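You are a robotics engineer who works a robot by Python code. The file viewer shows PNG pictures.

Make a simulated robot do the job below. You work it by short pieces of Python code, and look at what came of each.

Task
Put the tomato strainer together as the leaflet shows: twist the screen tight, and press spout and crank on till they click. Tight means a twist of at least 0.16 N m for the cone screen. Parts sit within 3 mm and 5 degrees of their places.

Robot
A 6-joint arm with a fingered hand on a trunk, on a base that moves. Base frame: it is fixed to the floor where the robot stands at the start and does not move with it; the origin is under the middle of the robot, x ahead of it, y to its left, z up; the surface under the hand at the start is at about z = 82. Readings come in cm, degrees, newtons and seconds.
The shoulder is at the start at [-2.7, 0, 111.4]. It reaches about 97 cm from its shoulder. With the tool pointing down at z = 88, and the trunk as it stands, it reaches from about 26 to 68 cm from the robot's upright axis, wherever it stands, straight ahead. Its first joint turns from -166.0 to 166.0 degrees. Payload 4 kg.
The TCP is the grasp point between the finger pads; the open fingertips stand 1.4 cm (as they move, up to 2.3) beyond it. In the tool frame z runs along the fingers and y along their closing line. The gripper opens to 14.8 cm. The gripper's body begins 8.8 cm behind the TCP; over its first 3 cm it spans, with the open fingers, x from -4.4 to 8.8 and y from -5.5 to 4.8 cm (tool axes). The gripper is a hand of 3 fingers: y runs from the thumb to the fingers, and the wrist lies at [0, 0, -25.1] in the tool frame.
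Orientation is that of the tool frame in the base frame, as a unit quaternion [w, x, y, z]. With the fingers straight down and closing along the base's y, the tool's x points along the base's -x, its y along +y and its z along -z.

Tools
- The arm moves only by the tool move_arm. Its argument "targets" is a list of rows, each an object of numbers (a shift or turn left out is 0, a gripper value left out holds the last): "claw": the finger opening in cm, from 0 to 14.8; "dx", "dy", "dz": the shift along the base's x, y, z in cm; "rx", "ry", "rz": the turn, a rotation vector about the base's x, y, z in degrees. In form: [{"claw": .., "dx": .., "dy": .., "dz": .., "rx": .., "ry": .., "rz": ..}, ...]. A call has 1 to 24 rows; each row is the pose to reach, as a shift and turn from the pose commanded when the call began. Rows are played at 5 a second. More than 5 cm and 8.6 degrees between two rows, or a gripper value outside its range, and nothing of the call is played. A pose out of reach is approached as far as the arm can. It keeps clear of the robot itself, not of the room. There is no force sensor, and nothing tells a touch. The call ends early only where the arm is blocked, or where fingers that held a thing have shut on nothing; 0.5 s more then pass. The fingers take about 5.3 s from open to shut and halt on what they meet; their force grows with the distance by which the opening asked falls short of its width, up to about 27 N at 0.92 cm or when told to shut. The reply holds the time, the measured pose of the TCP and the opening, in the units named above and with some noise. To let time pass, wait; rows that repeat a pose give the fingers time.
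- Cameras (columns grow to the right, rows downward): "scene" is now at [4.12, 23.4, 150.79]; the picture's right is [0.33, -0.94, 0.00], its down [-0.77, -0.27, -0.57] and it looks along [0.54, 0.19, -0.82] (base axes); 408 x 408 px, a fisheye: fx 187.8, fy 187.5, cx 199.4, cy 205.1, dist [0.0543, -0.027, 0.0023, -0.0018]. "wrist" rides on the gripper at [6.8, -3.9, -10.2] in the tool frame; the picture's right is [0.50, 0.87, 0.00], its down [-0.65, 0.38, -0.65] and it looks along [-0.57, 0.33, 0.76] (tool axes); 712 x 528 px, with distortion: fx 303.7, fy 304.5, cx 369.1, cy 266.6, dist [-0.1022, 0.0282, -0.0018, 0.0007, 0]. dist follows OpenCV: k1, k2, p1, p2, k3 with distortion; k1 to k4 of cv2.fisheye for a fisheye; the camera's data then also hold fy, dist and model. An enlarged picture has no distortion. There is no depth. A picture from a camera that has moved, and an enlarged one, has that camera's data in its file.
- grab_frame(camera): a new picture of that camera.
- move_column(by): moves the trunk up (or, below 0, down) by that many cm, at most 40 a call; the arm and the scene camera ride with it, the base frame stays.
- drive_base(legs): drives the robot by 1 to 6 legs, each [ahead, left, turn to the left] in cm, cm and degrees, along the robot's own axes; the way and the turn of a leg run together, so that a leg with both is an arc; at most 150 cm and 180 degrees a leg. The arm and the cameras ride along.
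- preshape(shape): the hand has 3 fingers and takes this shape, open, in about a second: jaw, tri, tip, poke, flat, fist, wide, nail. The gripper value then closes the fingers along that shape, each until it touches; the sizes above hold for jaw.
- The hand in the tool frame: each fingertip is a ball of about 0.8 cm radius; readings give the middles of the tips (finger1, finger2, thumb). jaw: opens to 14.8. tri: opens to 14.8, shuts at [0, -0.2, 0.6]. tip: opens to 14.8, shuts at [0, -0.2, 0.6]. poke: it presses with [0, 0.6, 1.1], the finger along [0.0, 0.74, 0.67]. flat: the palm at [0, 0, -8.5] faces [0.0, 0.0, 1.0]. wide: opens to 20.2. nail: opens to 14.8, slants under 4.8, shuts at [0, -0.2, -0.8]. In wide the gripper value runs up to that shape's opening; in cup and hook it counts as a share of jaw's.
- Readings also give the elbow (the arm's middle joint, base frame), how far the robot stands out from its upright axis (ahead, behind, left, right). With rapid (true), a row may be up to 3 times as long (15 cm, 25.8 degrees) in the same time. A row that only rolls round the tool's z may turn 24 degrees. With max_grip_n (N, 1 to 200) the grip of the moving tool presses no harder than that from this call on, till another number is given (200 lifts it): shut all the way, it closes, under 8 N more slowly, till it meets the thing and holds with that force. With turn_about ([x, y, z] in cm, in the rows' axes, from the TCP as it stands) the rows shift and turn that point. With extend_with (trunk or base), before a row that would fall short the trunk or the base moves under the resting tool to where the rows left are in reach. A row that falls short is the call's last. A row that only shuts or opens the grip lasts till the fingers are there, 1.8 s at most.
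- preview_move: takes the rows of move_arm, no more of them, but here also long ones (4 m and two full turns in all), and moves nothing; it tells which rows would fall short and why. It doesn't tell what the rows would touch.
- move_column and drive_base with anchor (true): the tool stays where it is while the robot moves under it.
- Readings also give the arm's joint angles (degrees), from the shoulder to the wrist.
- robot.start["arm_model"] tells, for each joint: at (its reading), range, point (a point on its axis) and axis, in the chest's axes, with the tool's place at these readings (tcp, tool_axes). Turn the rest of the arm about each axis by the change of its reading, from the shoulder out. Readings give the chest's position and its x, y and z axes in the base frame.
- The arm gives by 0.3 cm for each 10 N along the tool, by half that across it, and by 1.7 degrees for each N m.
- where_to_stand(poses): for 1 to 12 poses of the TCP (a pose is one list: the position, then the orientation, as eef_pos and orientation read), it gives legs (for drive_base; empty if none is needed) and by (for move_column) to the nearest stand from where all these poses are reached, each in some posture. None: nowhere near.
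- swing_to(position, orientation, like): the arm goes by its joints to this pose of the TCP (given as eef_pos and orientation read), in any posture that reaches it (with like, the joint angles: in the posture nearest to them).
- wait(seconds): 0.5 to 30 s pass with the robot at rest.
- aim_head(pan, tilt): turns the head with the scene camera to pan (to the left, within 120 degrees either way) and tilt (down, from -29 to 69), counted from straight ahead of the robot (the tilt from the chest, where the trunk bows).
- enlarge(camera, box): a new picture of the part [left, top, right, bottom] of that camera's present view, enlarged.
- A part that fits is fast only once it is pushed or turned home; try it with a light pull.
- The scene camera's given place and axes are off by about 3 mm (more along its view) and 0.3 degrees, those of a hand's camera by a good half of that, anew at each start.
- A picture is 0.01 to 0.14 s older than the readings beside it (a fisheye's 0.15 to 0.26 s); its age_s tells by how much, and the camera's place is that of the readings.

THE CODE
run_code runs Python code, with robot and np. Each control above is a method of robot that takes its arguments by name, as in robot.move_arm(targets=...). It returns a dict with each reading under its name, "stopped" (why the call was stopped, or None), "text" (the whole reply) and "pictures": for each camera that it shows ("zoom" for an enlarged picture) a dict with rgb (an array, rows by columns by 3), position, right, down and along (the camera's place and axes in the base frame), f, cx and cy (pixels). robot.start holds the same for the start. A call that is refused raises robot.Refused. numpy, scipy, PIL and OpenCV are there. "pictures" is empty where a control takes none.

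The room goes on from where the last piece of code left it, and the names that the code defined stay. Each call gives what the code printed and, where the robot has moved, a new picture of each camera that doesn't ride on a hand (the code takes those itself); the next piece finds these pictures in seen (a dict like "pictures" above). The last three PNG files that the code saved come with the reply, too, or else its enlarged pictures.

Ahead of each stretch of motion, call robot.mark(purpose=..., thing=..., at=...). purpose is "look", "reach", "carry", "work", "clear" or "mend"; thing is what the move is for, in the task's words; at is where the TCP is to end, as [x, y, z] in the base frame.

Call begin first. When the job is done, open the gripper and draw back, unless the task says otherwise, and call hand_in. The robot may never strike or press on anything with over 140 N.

Request:
begin()

```text
The code runs in /workdir/runs/start0.
t: 0.0
eef_pos: [35.69, 15.96, 123.85]
orientation: [0.001, 0.0, 1.0, -0.001]
gripper_width: 14.78
shape: jaw
fingertips: [[7.09, 4.17, 0.69], [-7.06, 4.16, 0.58], [-0.02, -8.21, 0.64]]
joint angles: [-26.0, -2.7, 0.0, 90.6, -3.6, 84.7, -63.8]
elbow: [4.25, 0.86, 148.09]
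trunk travel left (down, up): [-26.4, 5.3]
robot x, y, heading: [-0.09, -0.03, -0.2]
stands out: [44.0, 28.5, 36.1, 26.0]
chest position: [-5.68, 0.0, 111.73]
chest axes: [[0.9898, 0.0, -0.1427], [0.0, 1.0, 0.0], [0.1427, 0.0, 0.9898]]
head pan, tilt: [19.4, 54.9]
at 0 s; pictures: scene
```

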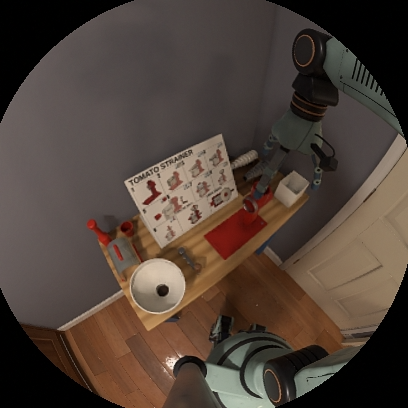

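```python
from PIL import Image
import json
print({k:v for k,v in robot.start.items() if k not in('pictures','text')})
def sv(p,name,scale=1):
    im=Image.fromarray(np.asarray(p['rgb']).astype('uint8'))
    if scale!=1: im=im.resize((int(im.width*scale),int(im.height*scale)),Image.LANCZOS)
    im.save(name)
r=robot.enlarge(camera='scene',box=[120,125,245,250]); z1=r['pictures']['zoom']; print(r['text']); print({k:v for k,v in z1.items() if k!='rgb'}, z1['rgb'].shape)
sv(z1,'a.png')
r=robot.enlarge(camera='scene',box=[80,200,210,330]); z2=r['pictures']['zoom']; sv(z2,'b.png')
r=robot.enlarge(camera='scene',box=[195,135,325,265]); z3=r['pictures']['zoom']; sv(z3,'c.png')
```

```text
{'stopped': None, 't': 0.0, 'eef_pos': [35.69, 15.96, 123.85], 'orientation': [0.001, 0.0, 1.0, -0.001], 'gripper_width': 14.78, 'shape': 'jaw', 'fingertips': [[7.09, 4.17, 0.69], [-7.06, 4.16, 0.58], [-0.02, -8.21, 0.64]], 'joint angles': [-26.0, -2.7, 0.0, 90.6, -3.6, 84.7, -63.8], 'elbow': [4.25, 0.86, 148.09], 'trunk travel left (down, up)': [-26.4, 5.3], 'robot x, y, heading': [-0.09, -0.03, -0.2], 'stands out': [44.0, 28.5, 36.1, 26.0], 'chest position': [-5.68, 0.0, 111.73], 'chest axes': [[0.9898, 0.0, -0.1427], [0.0, 1.0, 0.0], [0.1427, 0.0, 0.9898]], 'head pan, tilt': [19.4, 54.9], 'arm_model': {'at': [-26.05, -2.71, 0.0, 90.57, -3.62, 84.73, -63.84], 'range': [[-164.0, 164.0], [-84.0, 118.0], [0.0, 0.0], [2.0, 147.0], [-164.0, 164.0], [-115.0, 115.0], [-172.0, 172.0]], 'point': [[3.0, 0.0, -16.75], [3.0, 0.0, 0.0], [2.52, -0.23, 11.22], [4.82, 0.89, 37.58], [14.62, 5.68, 41.79], [35.72, 15.99, 42.67], [36.73, 15.99, 35.74]], 'axis': [[0.0, 0.0, -1.0], [-0.4391, 0.8984, 0.0], [0.0, 0.0, 0.0], [-0.4391, 0.8984, 0.0], [0.8978, 0.4388, 0.0374], [-0.4361, 0.8977, -0.0632], [0.1434, 0.0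, -0.9897]], 'slides': [False, False, False, False, False, False, False], 'tcp': [39.32, 15.99, 17.86], 'tool_axes': [[-0.9897, 0.0002, -0.1434], [0.0002, 1.0, 0.0001], [0.1434, 0.0, -0.9897]]}}
2.96 times; it has an f, cx and cy of its own
{'position': array([  4.12,  23.4 , 150.79]), 'right': array([ 0.3314, -0.9435,  0.    ]), 'down': array([-0.7719, -0.2711, -0.575 ]), 'along': array([ 0.5425,  0.1905, -0.8182]), 'f': 555.5, 'cx': 262.7, 'cy': 265.3, 'age_s': 0.184} (408, 408, 3)
at 0 s; pictures: a.png, b.png, c.png
```

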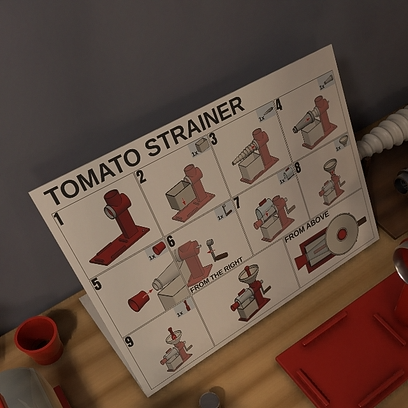

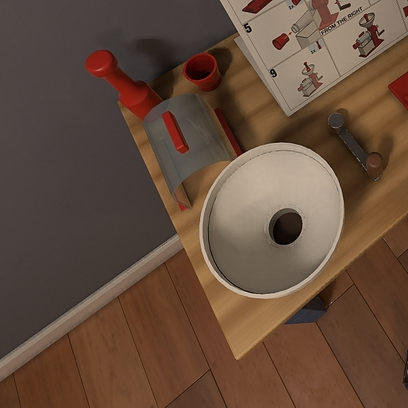

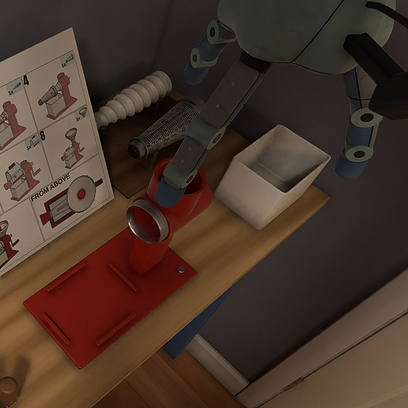

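```python
import cv2
def zoom(cam,box):
    r=robot.enlarge(camera=cam,box=list(box)); return r['pictures']['zoom']
def ray(p,u,v):
    if 'dist' in p and p.get('dist') is not None:
        K=np.array([[p['f'],0,p['cx']],[0,p.get('fy',p['f']),p['cy']],[0,0,1.]])
        pt=np.array([[[u,v]]],float)
        if len(p['dist'])==4: x,y=cv2.fisheye.undistortPoints(pt,K,np.array(p['dist'],float))[0,0]
        else: x,y=cv2.undistortPointsIter(pt,K,np.array(p['dist'],float),None,None,(3,100,1e-9))[0,0]
    else: x=(u-p['cx'])/p['f']; y=(v-p['cy'])/p.get('fy',p['f'])
    d=x*np.array(p['right'])+y*np.array(p['down'])+np.array(p['along'])
    return np.array(p['position'],float),d/np.linalg.norm(d)
def onz(p,u,v,z):
    o,d=ray(p,u,v); return o+d*(z-o[2])/d[2]
def proj(p,P):
    P=np.atleast_2d(np.array(P,float))-np.array(p['position'])
    c=np.stack([P@p['right'],P@p['down'],P@p['along']],1)
    if 'dist' in p and p.get('dist') is not None:
        K=np.array([[p['f'],0,p['cx']],[0,p.get('fy',p['f']),p['cy']],[0,0,1.]])
        if len(p['dist'])==4: return cv2.fisheye.projectPoints(c[None],np.zeros(3),np.zeros(3),K,np.array(p['dist'],float))[0][0]
        return cv2.projectPoints(c,np.zeros(3),np.zeros(3),K,np.array(p['dist'],float))[0][:,0]
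    return np.stack([p['cx']+p['f']*c[:,0]/c[:,2],p['cy']+p.get('fy',p['f'])*c[:,1]/c[:,2]],1)
Z=[]
for b in ([125,160,185,220],[170,130,230,190],[135,190,195,250],[180,160,240,220]):
    Z.append(zoom('scene',b))
print({k:v for k,v in Z[0].items() if k!='rgb'})
print({k:v for k,v in robot.start['pictures']['scene'].items() if k!='rgb'})
im=np.vstack([np.hstack([Z[0]['rgb'],Z[1]['rgb']]),np.hstack([Z[2]['rgb'],Z[3]['rgb']])])
sv({'rgb':im},'a.png',2)
```

```text
{'position': array([  4.12,  23.4 , 150.79]), 'right': array([ 0.3314, -0.9435,  0.    ]), 'down': array([-0.7719, -0.2711, -0.575 ]), 'along': array([ 0.5425,  0.1905, -0.8182]), 'f': 1182.2, 'cx': 498.9, 'cy': 306.0, 'age_s': 0.184}
{'position': array([  4.12,  23.4 , 150.79]), 'right': array([ 0.3314, -0.9435,  0.    ]), 'down': array([-0.7719, -0.2711, -0.575 ]), 'along': array([ 0.5425,  0.1905, -0.8182]), 'f': 187.8, 'cx': 199.4, 'cy': 205.1, 'fy': 187.5, 'dist': array([ 0.0543, -0.027 ,  0.0023, -0.0018]), 'model': 'fisheye', 'age_s': 0.184}
at 0 s; pictures: a.png
```

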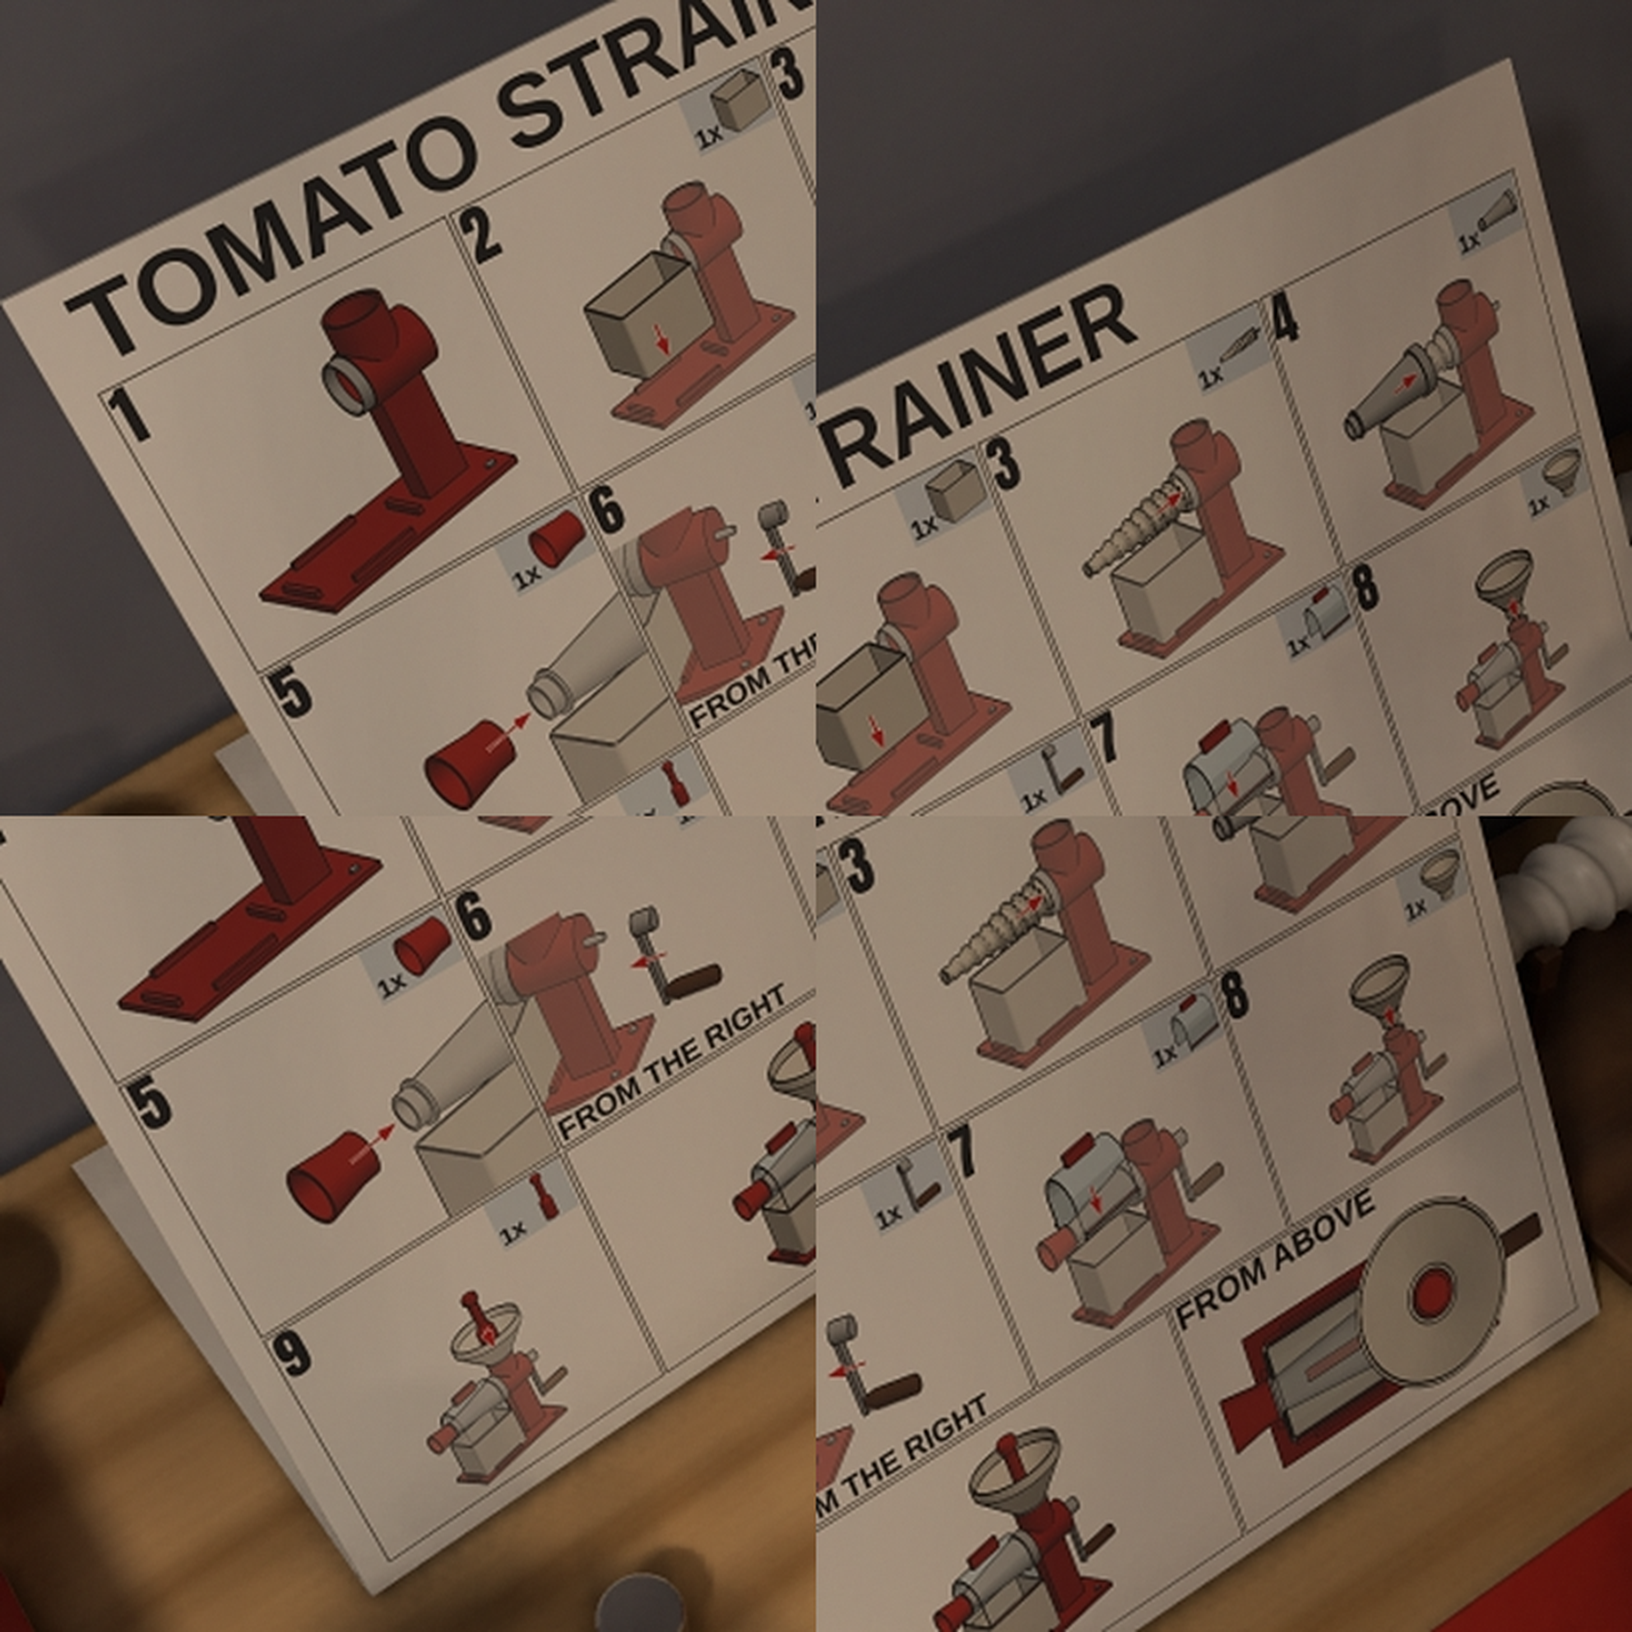

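```python
def virt(pos,look,f,W,H,up=(0,0,1)):
    pos=np.array(pos,float); a=np.array(look,float)-pos; a/=np.linalg.norm(a)
    r=np.cross(a,up); r/=np.linalg.norm(r); d=np.cross(a,r)
    return dict(position=pos,right=r,down=d,along=a,f=f,cx=(W-1)/2,cy=(H-1)/2,W=W,H=H)
def mosaic(tiles,v):
    W,H=v['W'],v['H']; acc=np.zeros((H,W,3)); wt=np.zeros((H,W))
    Kv=np.array([[v['f'],0,v['cx']],[0,v['f'],v['cy']],[0,0,1]]); Rv=np.stack([v['right'],v['down'],v['along']])
    for t in tiles:
        Kt=np.array([[t['f'],0,t['cx']],[0,t['f'],t['cy']],[0,0,1]]); Rt=np.stack([t['right'],t['down'],t['along']])
        Hm=Kv@Rv@np.linalg.inv(Rt)@np.linalg.inv(Kt)
        h,w=t['rgb'].shape[:2]
        m=np.minimum.outer(np.minimum(np.arange(h),np.arange(h)[::-1]),np.minimum(np.arange(w),np.arange(w)[::-1])).astype('float32')
        m=np.clip(m-2,0,40)
        a=cv2.warpPerspective(t['rgb'].astype('float32'),Hm,(W,H),flags=cv2.INTER_CUBIC)
        mm=cv2.warpPerspective(m,Hm,(W,H))
        acc+=a*mm[...,None]; wt+=mm
    o=dict(v); o['rgb']=np.clip(acc/np.maximum(wt,1e-6)[...,None],0,255).astype('uint8'); return o
def tiles(cam,x0,y0,x1,y1,s=64,ov=8):
    T=[]
    nx=max(1,int(np.ceil((x1-x0-ov)/(s-ov)))); ny=max(1,int(np.ceil((y1-y0-ov)/(s-ov))))
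    for y in np.linspace(y0,y1-s,ny):
        for x in np.linspace(x0,x1-s,nx):
            T.append(zoom(cam,[int(x),int(y),int(x)+s,int(y)+s]))
    return T
def gam(p,g=0.65):
    o=dict(p); o['rgb']=(255*(p['rgb']/255.)**g).astype('uint8'); return o
import time
t0=time.time()
T0=tiles('scene',80,125,330,335)
print(len(T0),time.time()-t0)
S0=robot.start['pictures']['scene']
c=S0['position']
vL=mosaic(T0,virt(c,onz(S0,183,190,92),3200,1900,1500)); sv(gam(vL),'a.png')
vA=mosaic(T0,virt(c,onz(S0,145,265,85),1900,1400,1300)); sv(gam(vA),'b.png')
vB=mosaic(T0,virt(c,onz(S0,255,200,88),2300,1400,1300)); sv(gam(vB),'c.png')
```

```text
20 10.531667470932007
at 0 s; pictures: a.png, b.png, c.png
```

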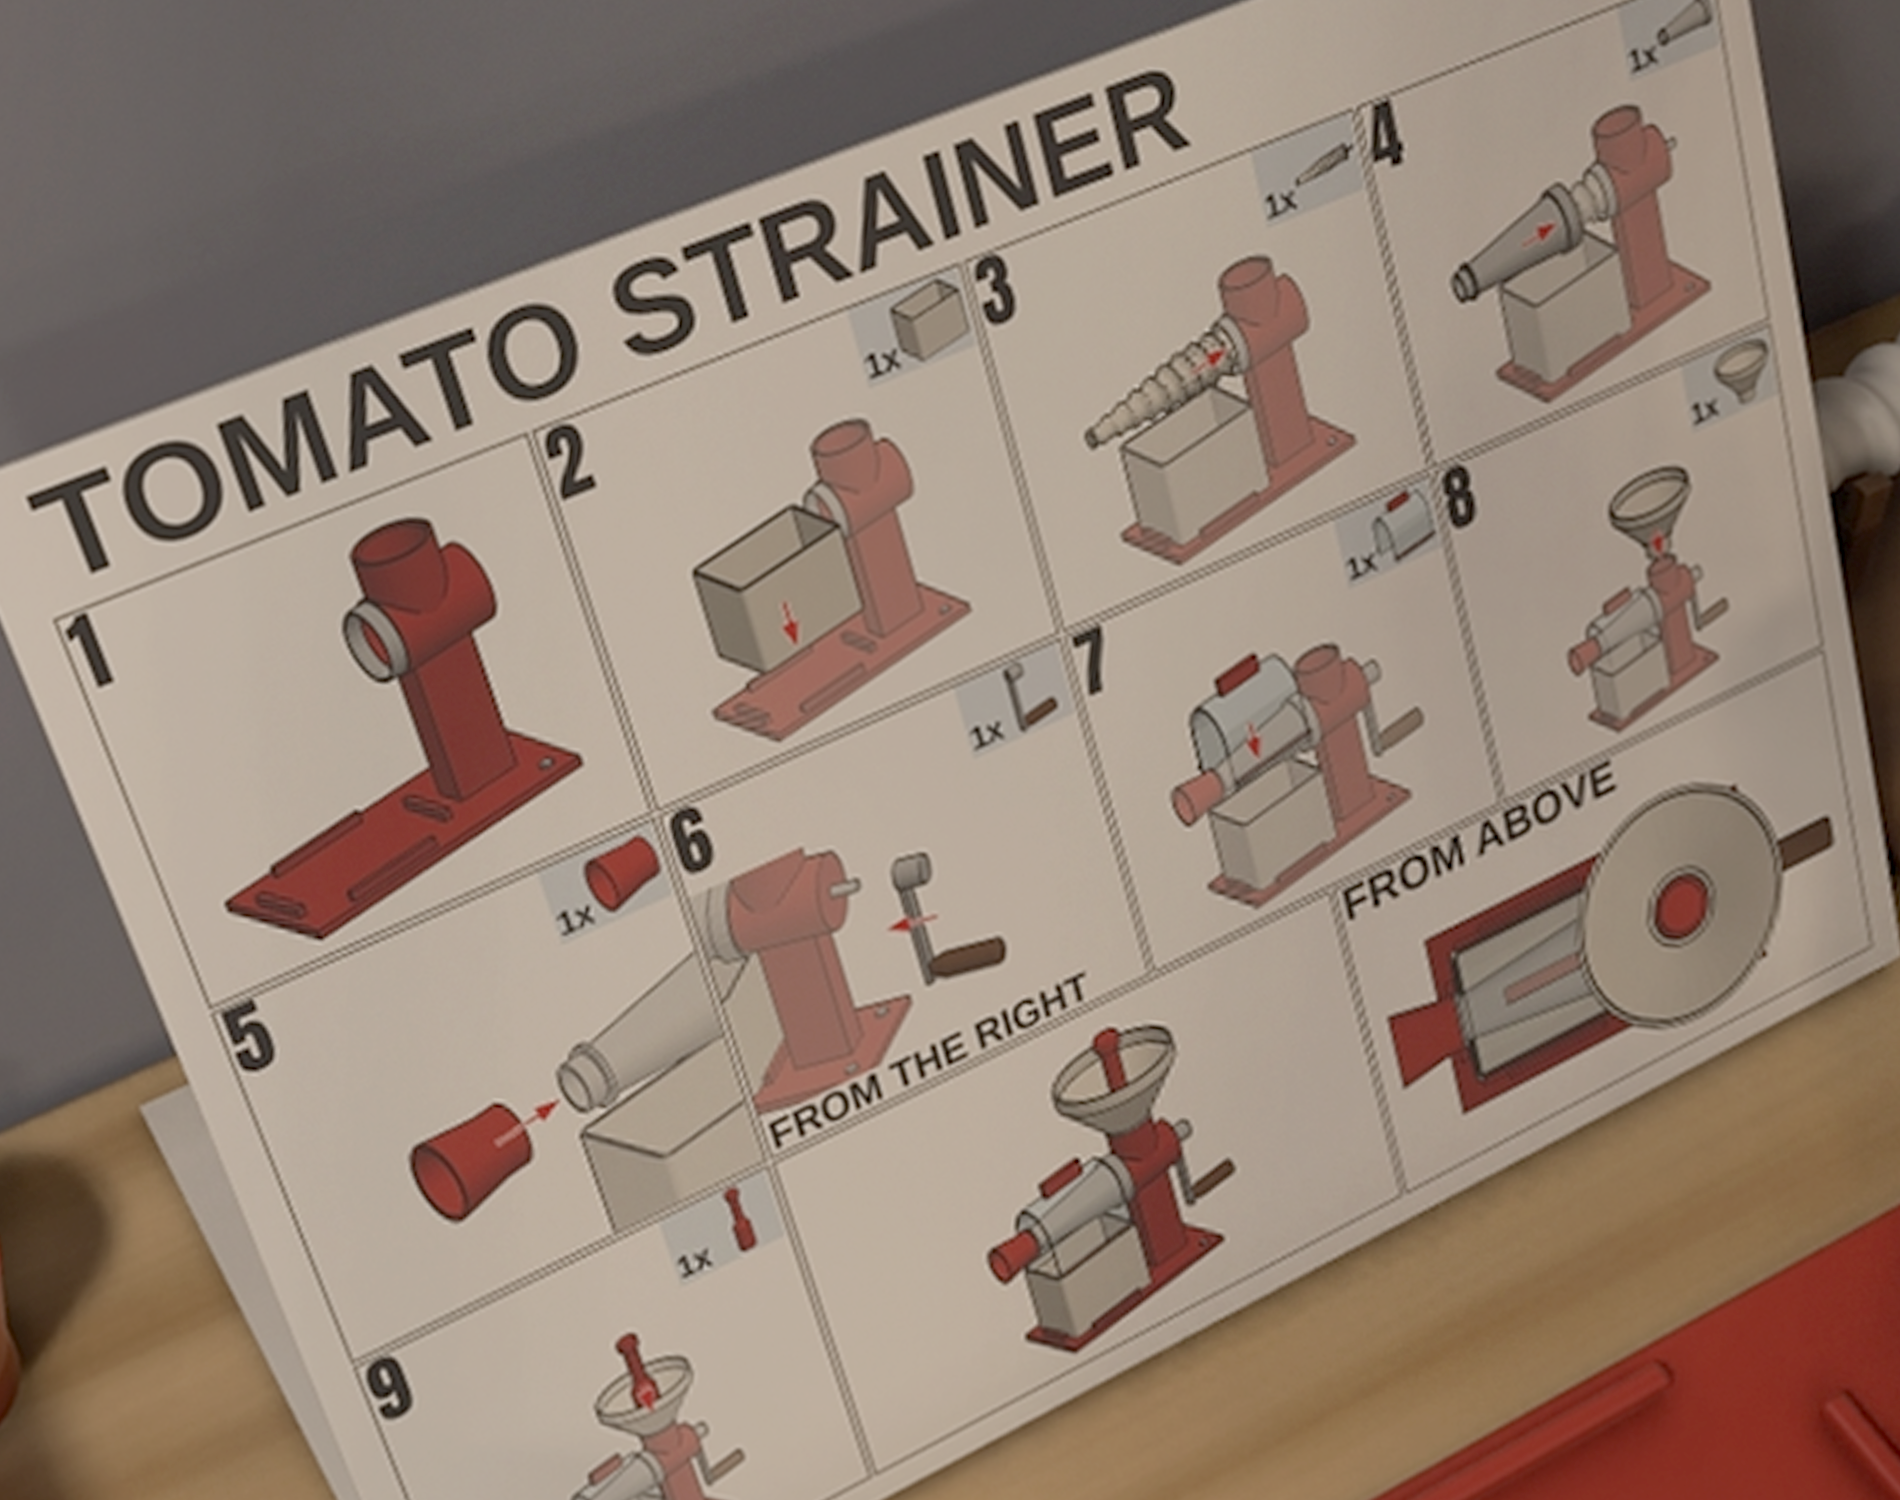

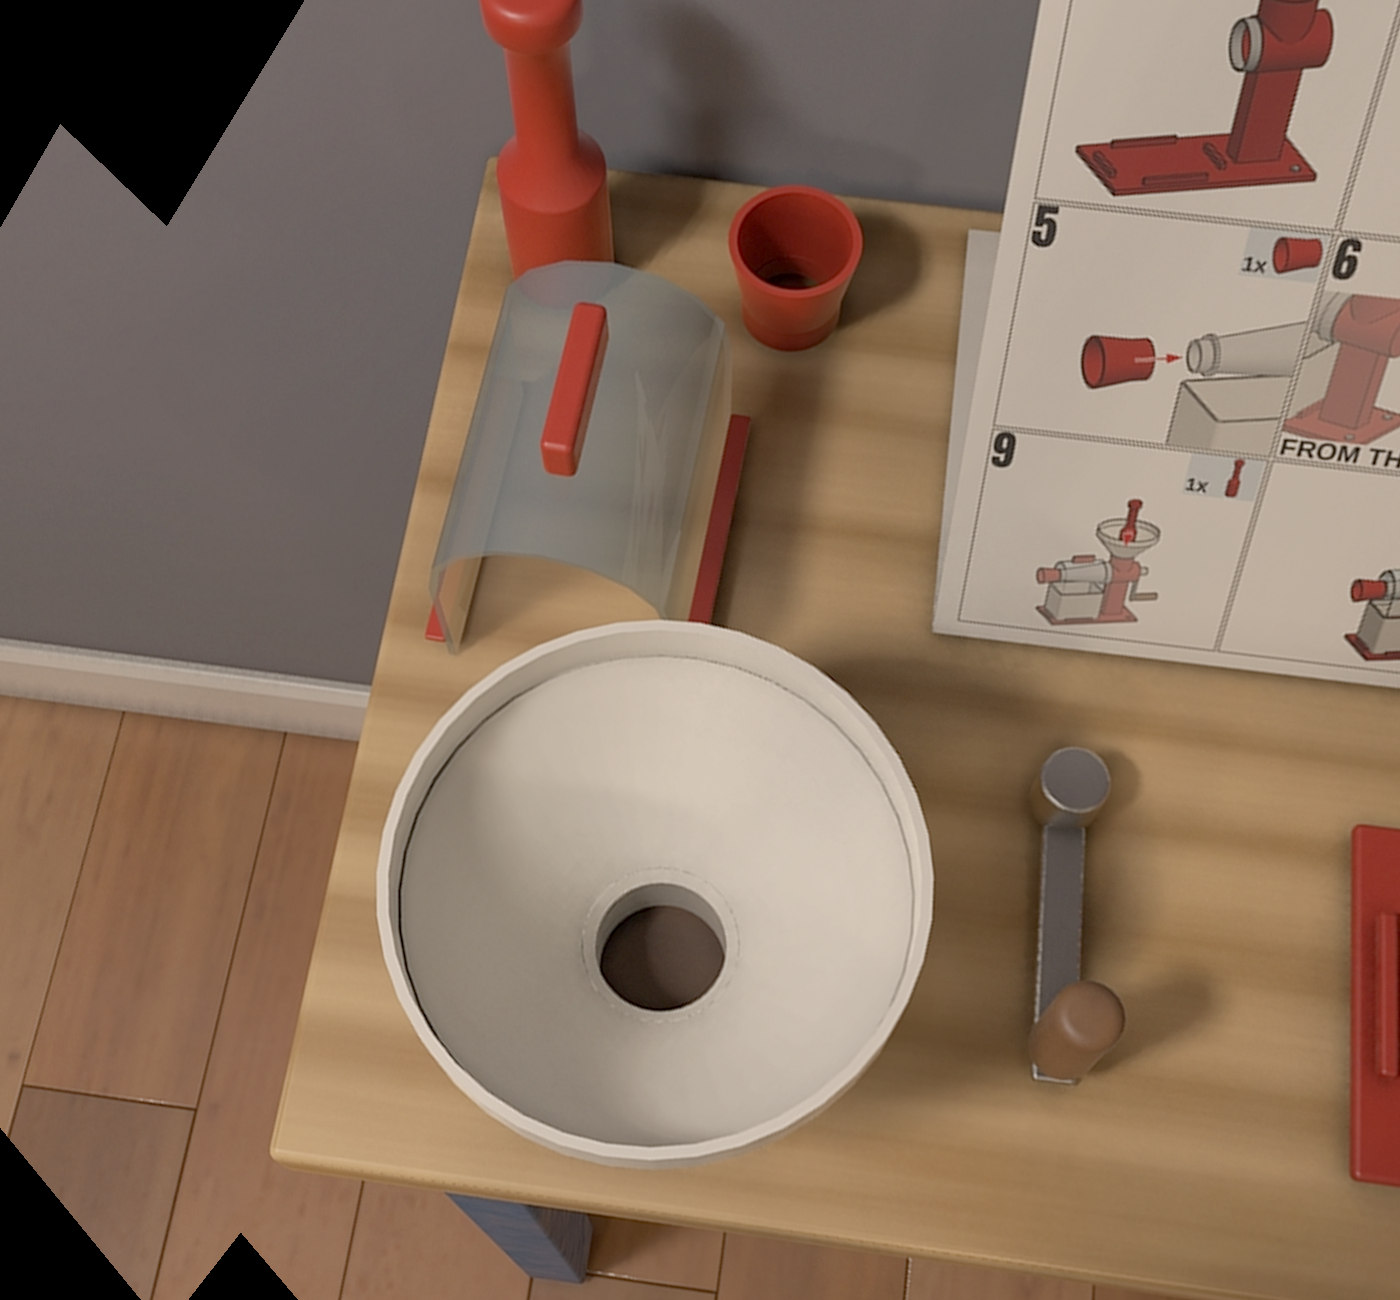

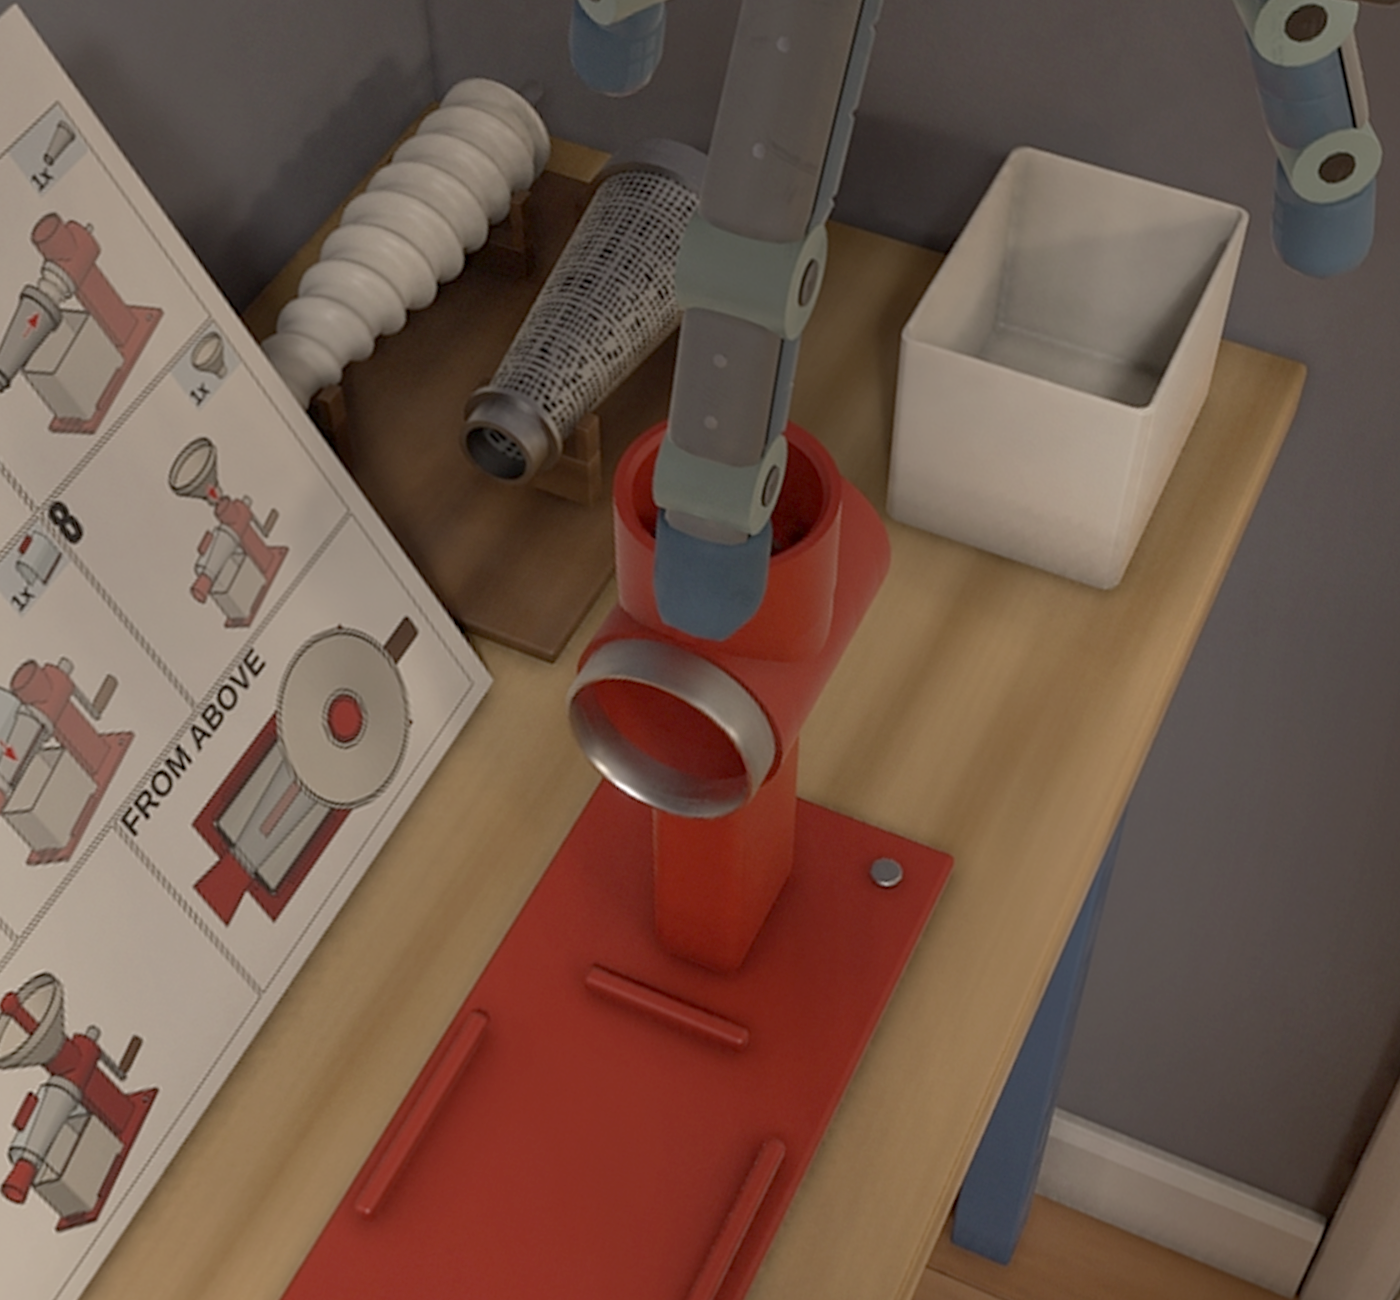

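```python
r=robot.grab_frame(camera='wrist'); W0=r['pictures']['wrist']; print({k:v for k,v in W0.items() if k!='rgb'})
sv(gam(W0),'a.png',2)
def ortho(tl,z,x0,x1,y0,y1,s=16,grid=5):
    # top view at plane z: up = +x, left = +y
    W=int((y1-y0)*s); H=int((x1-x0)*s); c=np.array(tl[0]['position'])
    h=c[2]-z
    v=dict(position=c,right=np.array([0,-1.,0]),down=np.array([-1.,0,0]),along=np.array([0,0,-1.]),f=s*h,cx=(y1-c[1])*s,cy=(x1-c[0])*s,W=W,H=H)
    o=gam(mosaic(tl,v)); im=o['rgb'].copy()
    if grid:
        for x in np.arange(np.ceil(x0/grid)*grid,x1,grid):
            vv=int(round((x1-x)*s)); cv2.line(im,(0,vv),(W,vv),(0,255,255),1); cv2.putText(im,'%g'%x,(2,vv-2),0,0.5,(255,255,0),1)
        for y in np.arange(np.ceil(y0/grid)*grid,y1,grid):
            uu=int(round((y1-y)*s)); cv2.line(im,(uu,0),(uu,H),(0,255,255),1); cv2.putText(im,'%g'%y,(uu+2,14),0,0.5,(255,255,0),1)
    o['rgb']=(0.6*o['rgb']+0.4*im).astype('uint8'); return o
o=ortho(T0,82,10,75,-30,70,18); sv(o,'b.png')
```

```text
{'position': array([ 28.93,  11.98, 134.18]), 'right': array([-4.999e-01,  8.660e-01, -3.000e-04]), 'down': array([0.6555, 0.3786, 0.6535]), 'along': array([ 0.566 ,  0.3265, -0.7569]), 'f': 303.7, 'cx': 369.1, 'cy': 266.6, 'fy': 304.5, 'dist': array([-0.1022,  0.0282, -0.0018,  0.0007,  0.    ]), 'model': 'radial', 'age_s': 0.043}
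at 0 s; pictures: a.png, b.png
```

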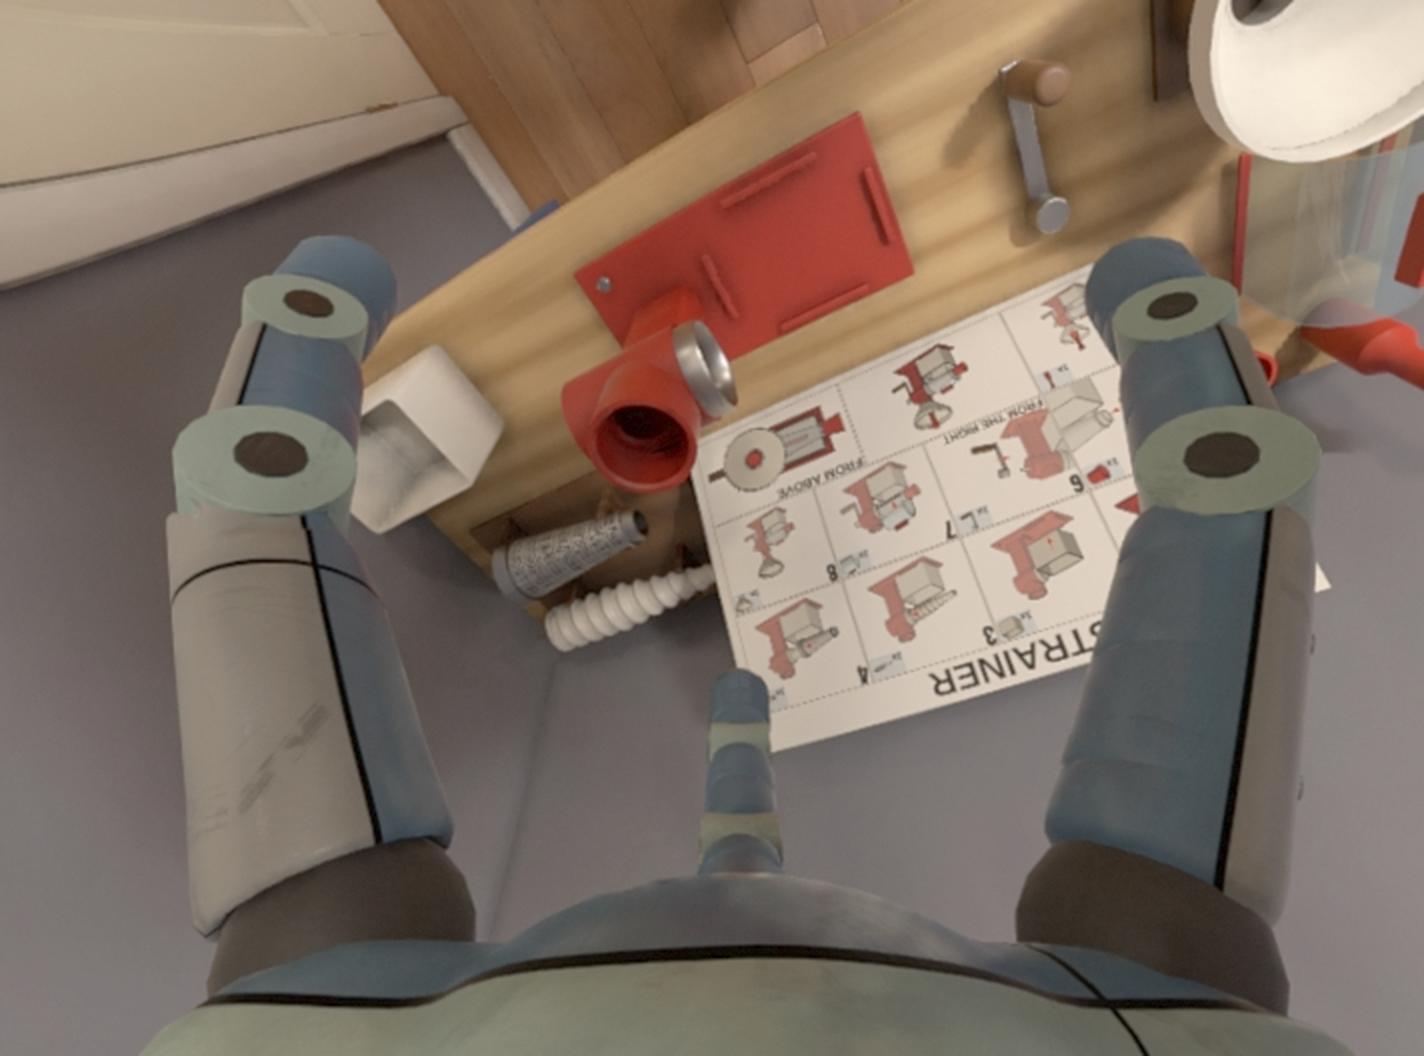

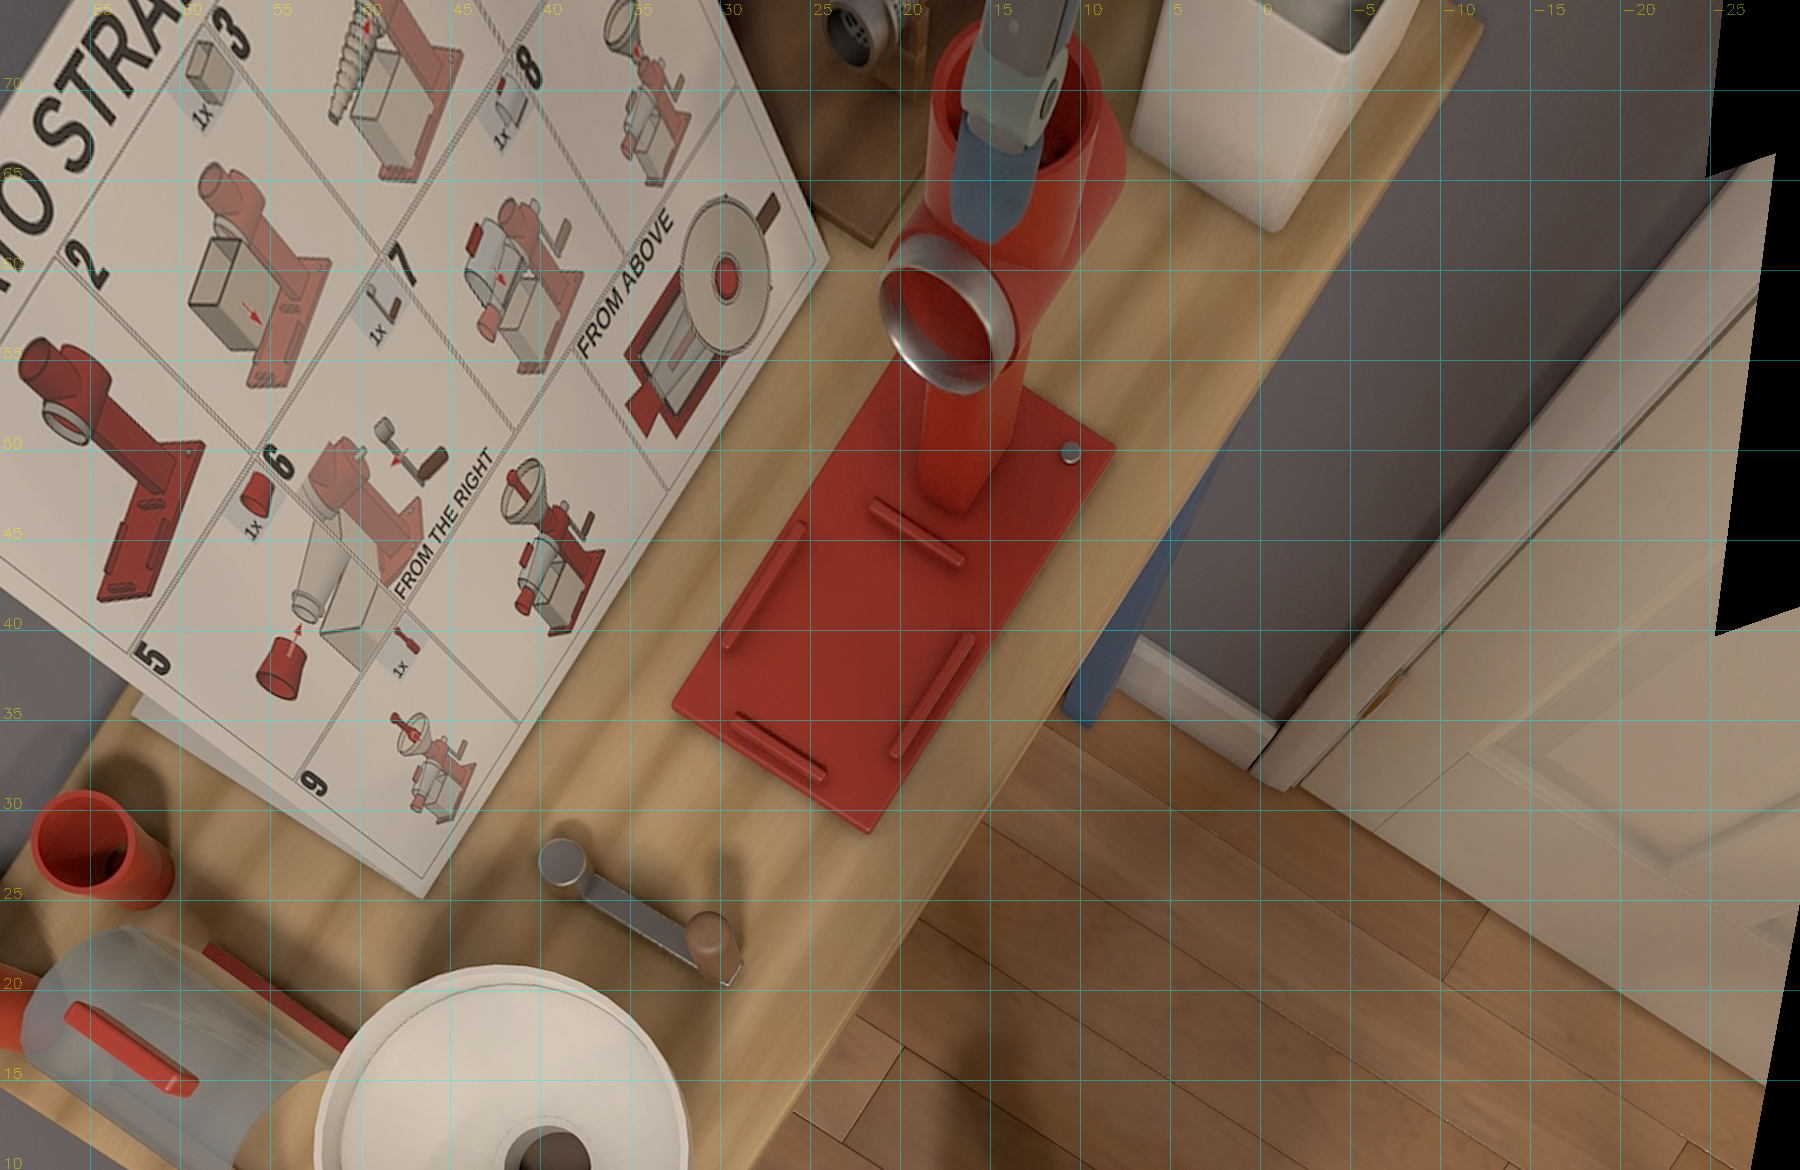

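```python
TW0=tiles('wrist',160,0,712,350,s=120,ov=12)
print(len(TW0),TW0[0]['rgb'].shape,TW0[0]['f'])
cw=W0['position']
wA=mosaic(TW0,virt(cw,[44,20,88],1500,1400,1300,up=(0.54,0.84,0))); sv(gam(wA,0.8),'a.png')
wB=mosaic(TW0,virt(cw,[72,12,86],2000,1500,1000)); sv(gam(wB,0.7),'b.png')
wC=mosaic(TW0,virt(cw,[20,45,88],1500,1400,1200)); sv(gam(wC,0.8),'c.png')
```

```text
20 (526, 712, 3) 1142.3
at 0 s; pictures: a.png, b.png, c.png
```

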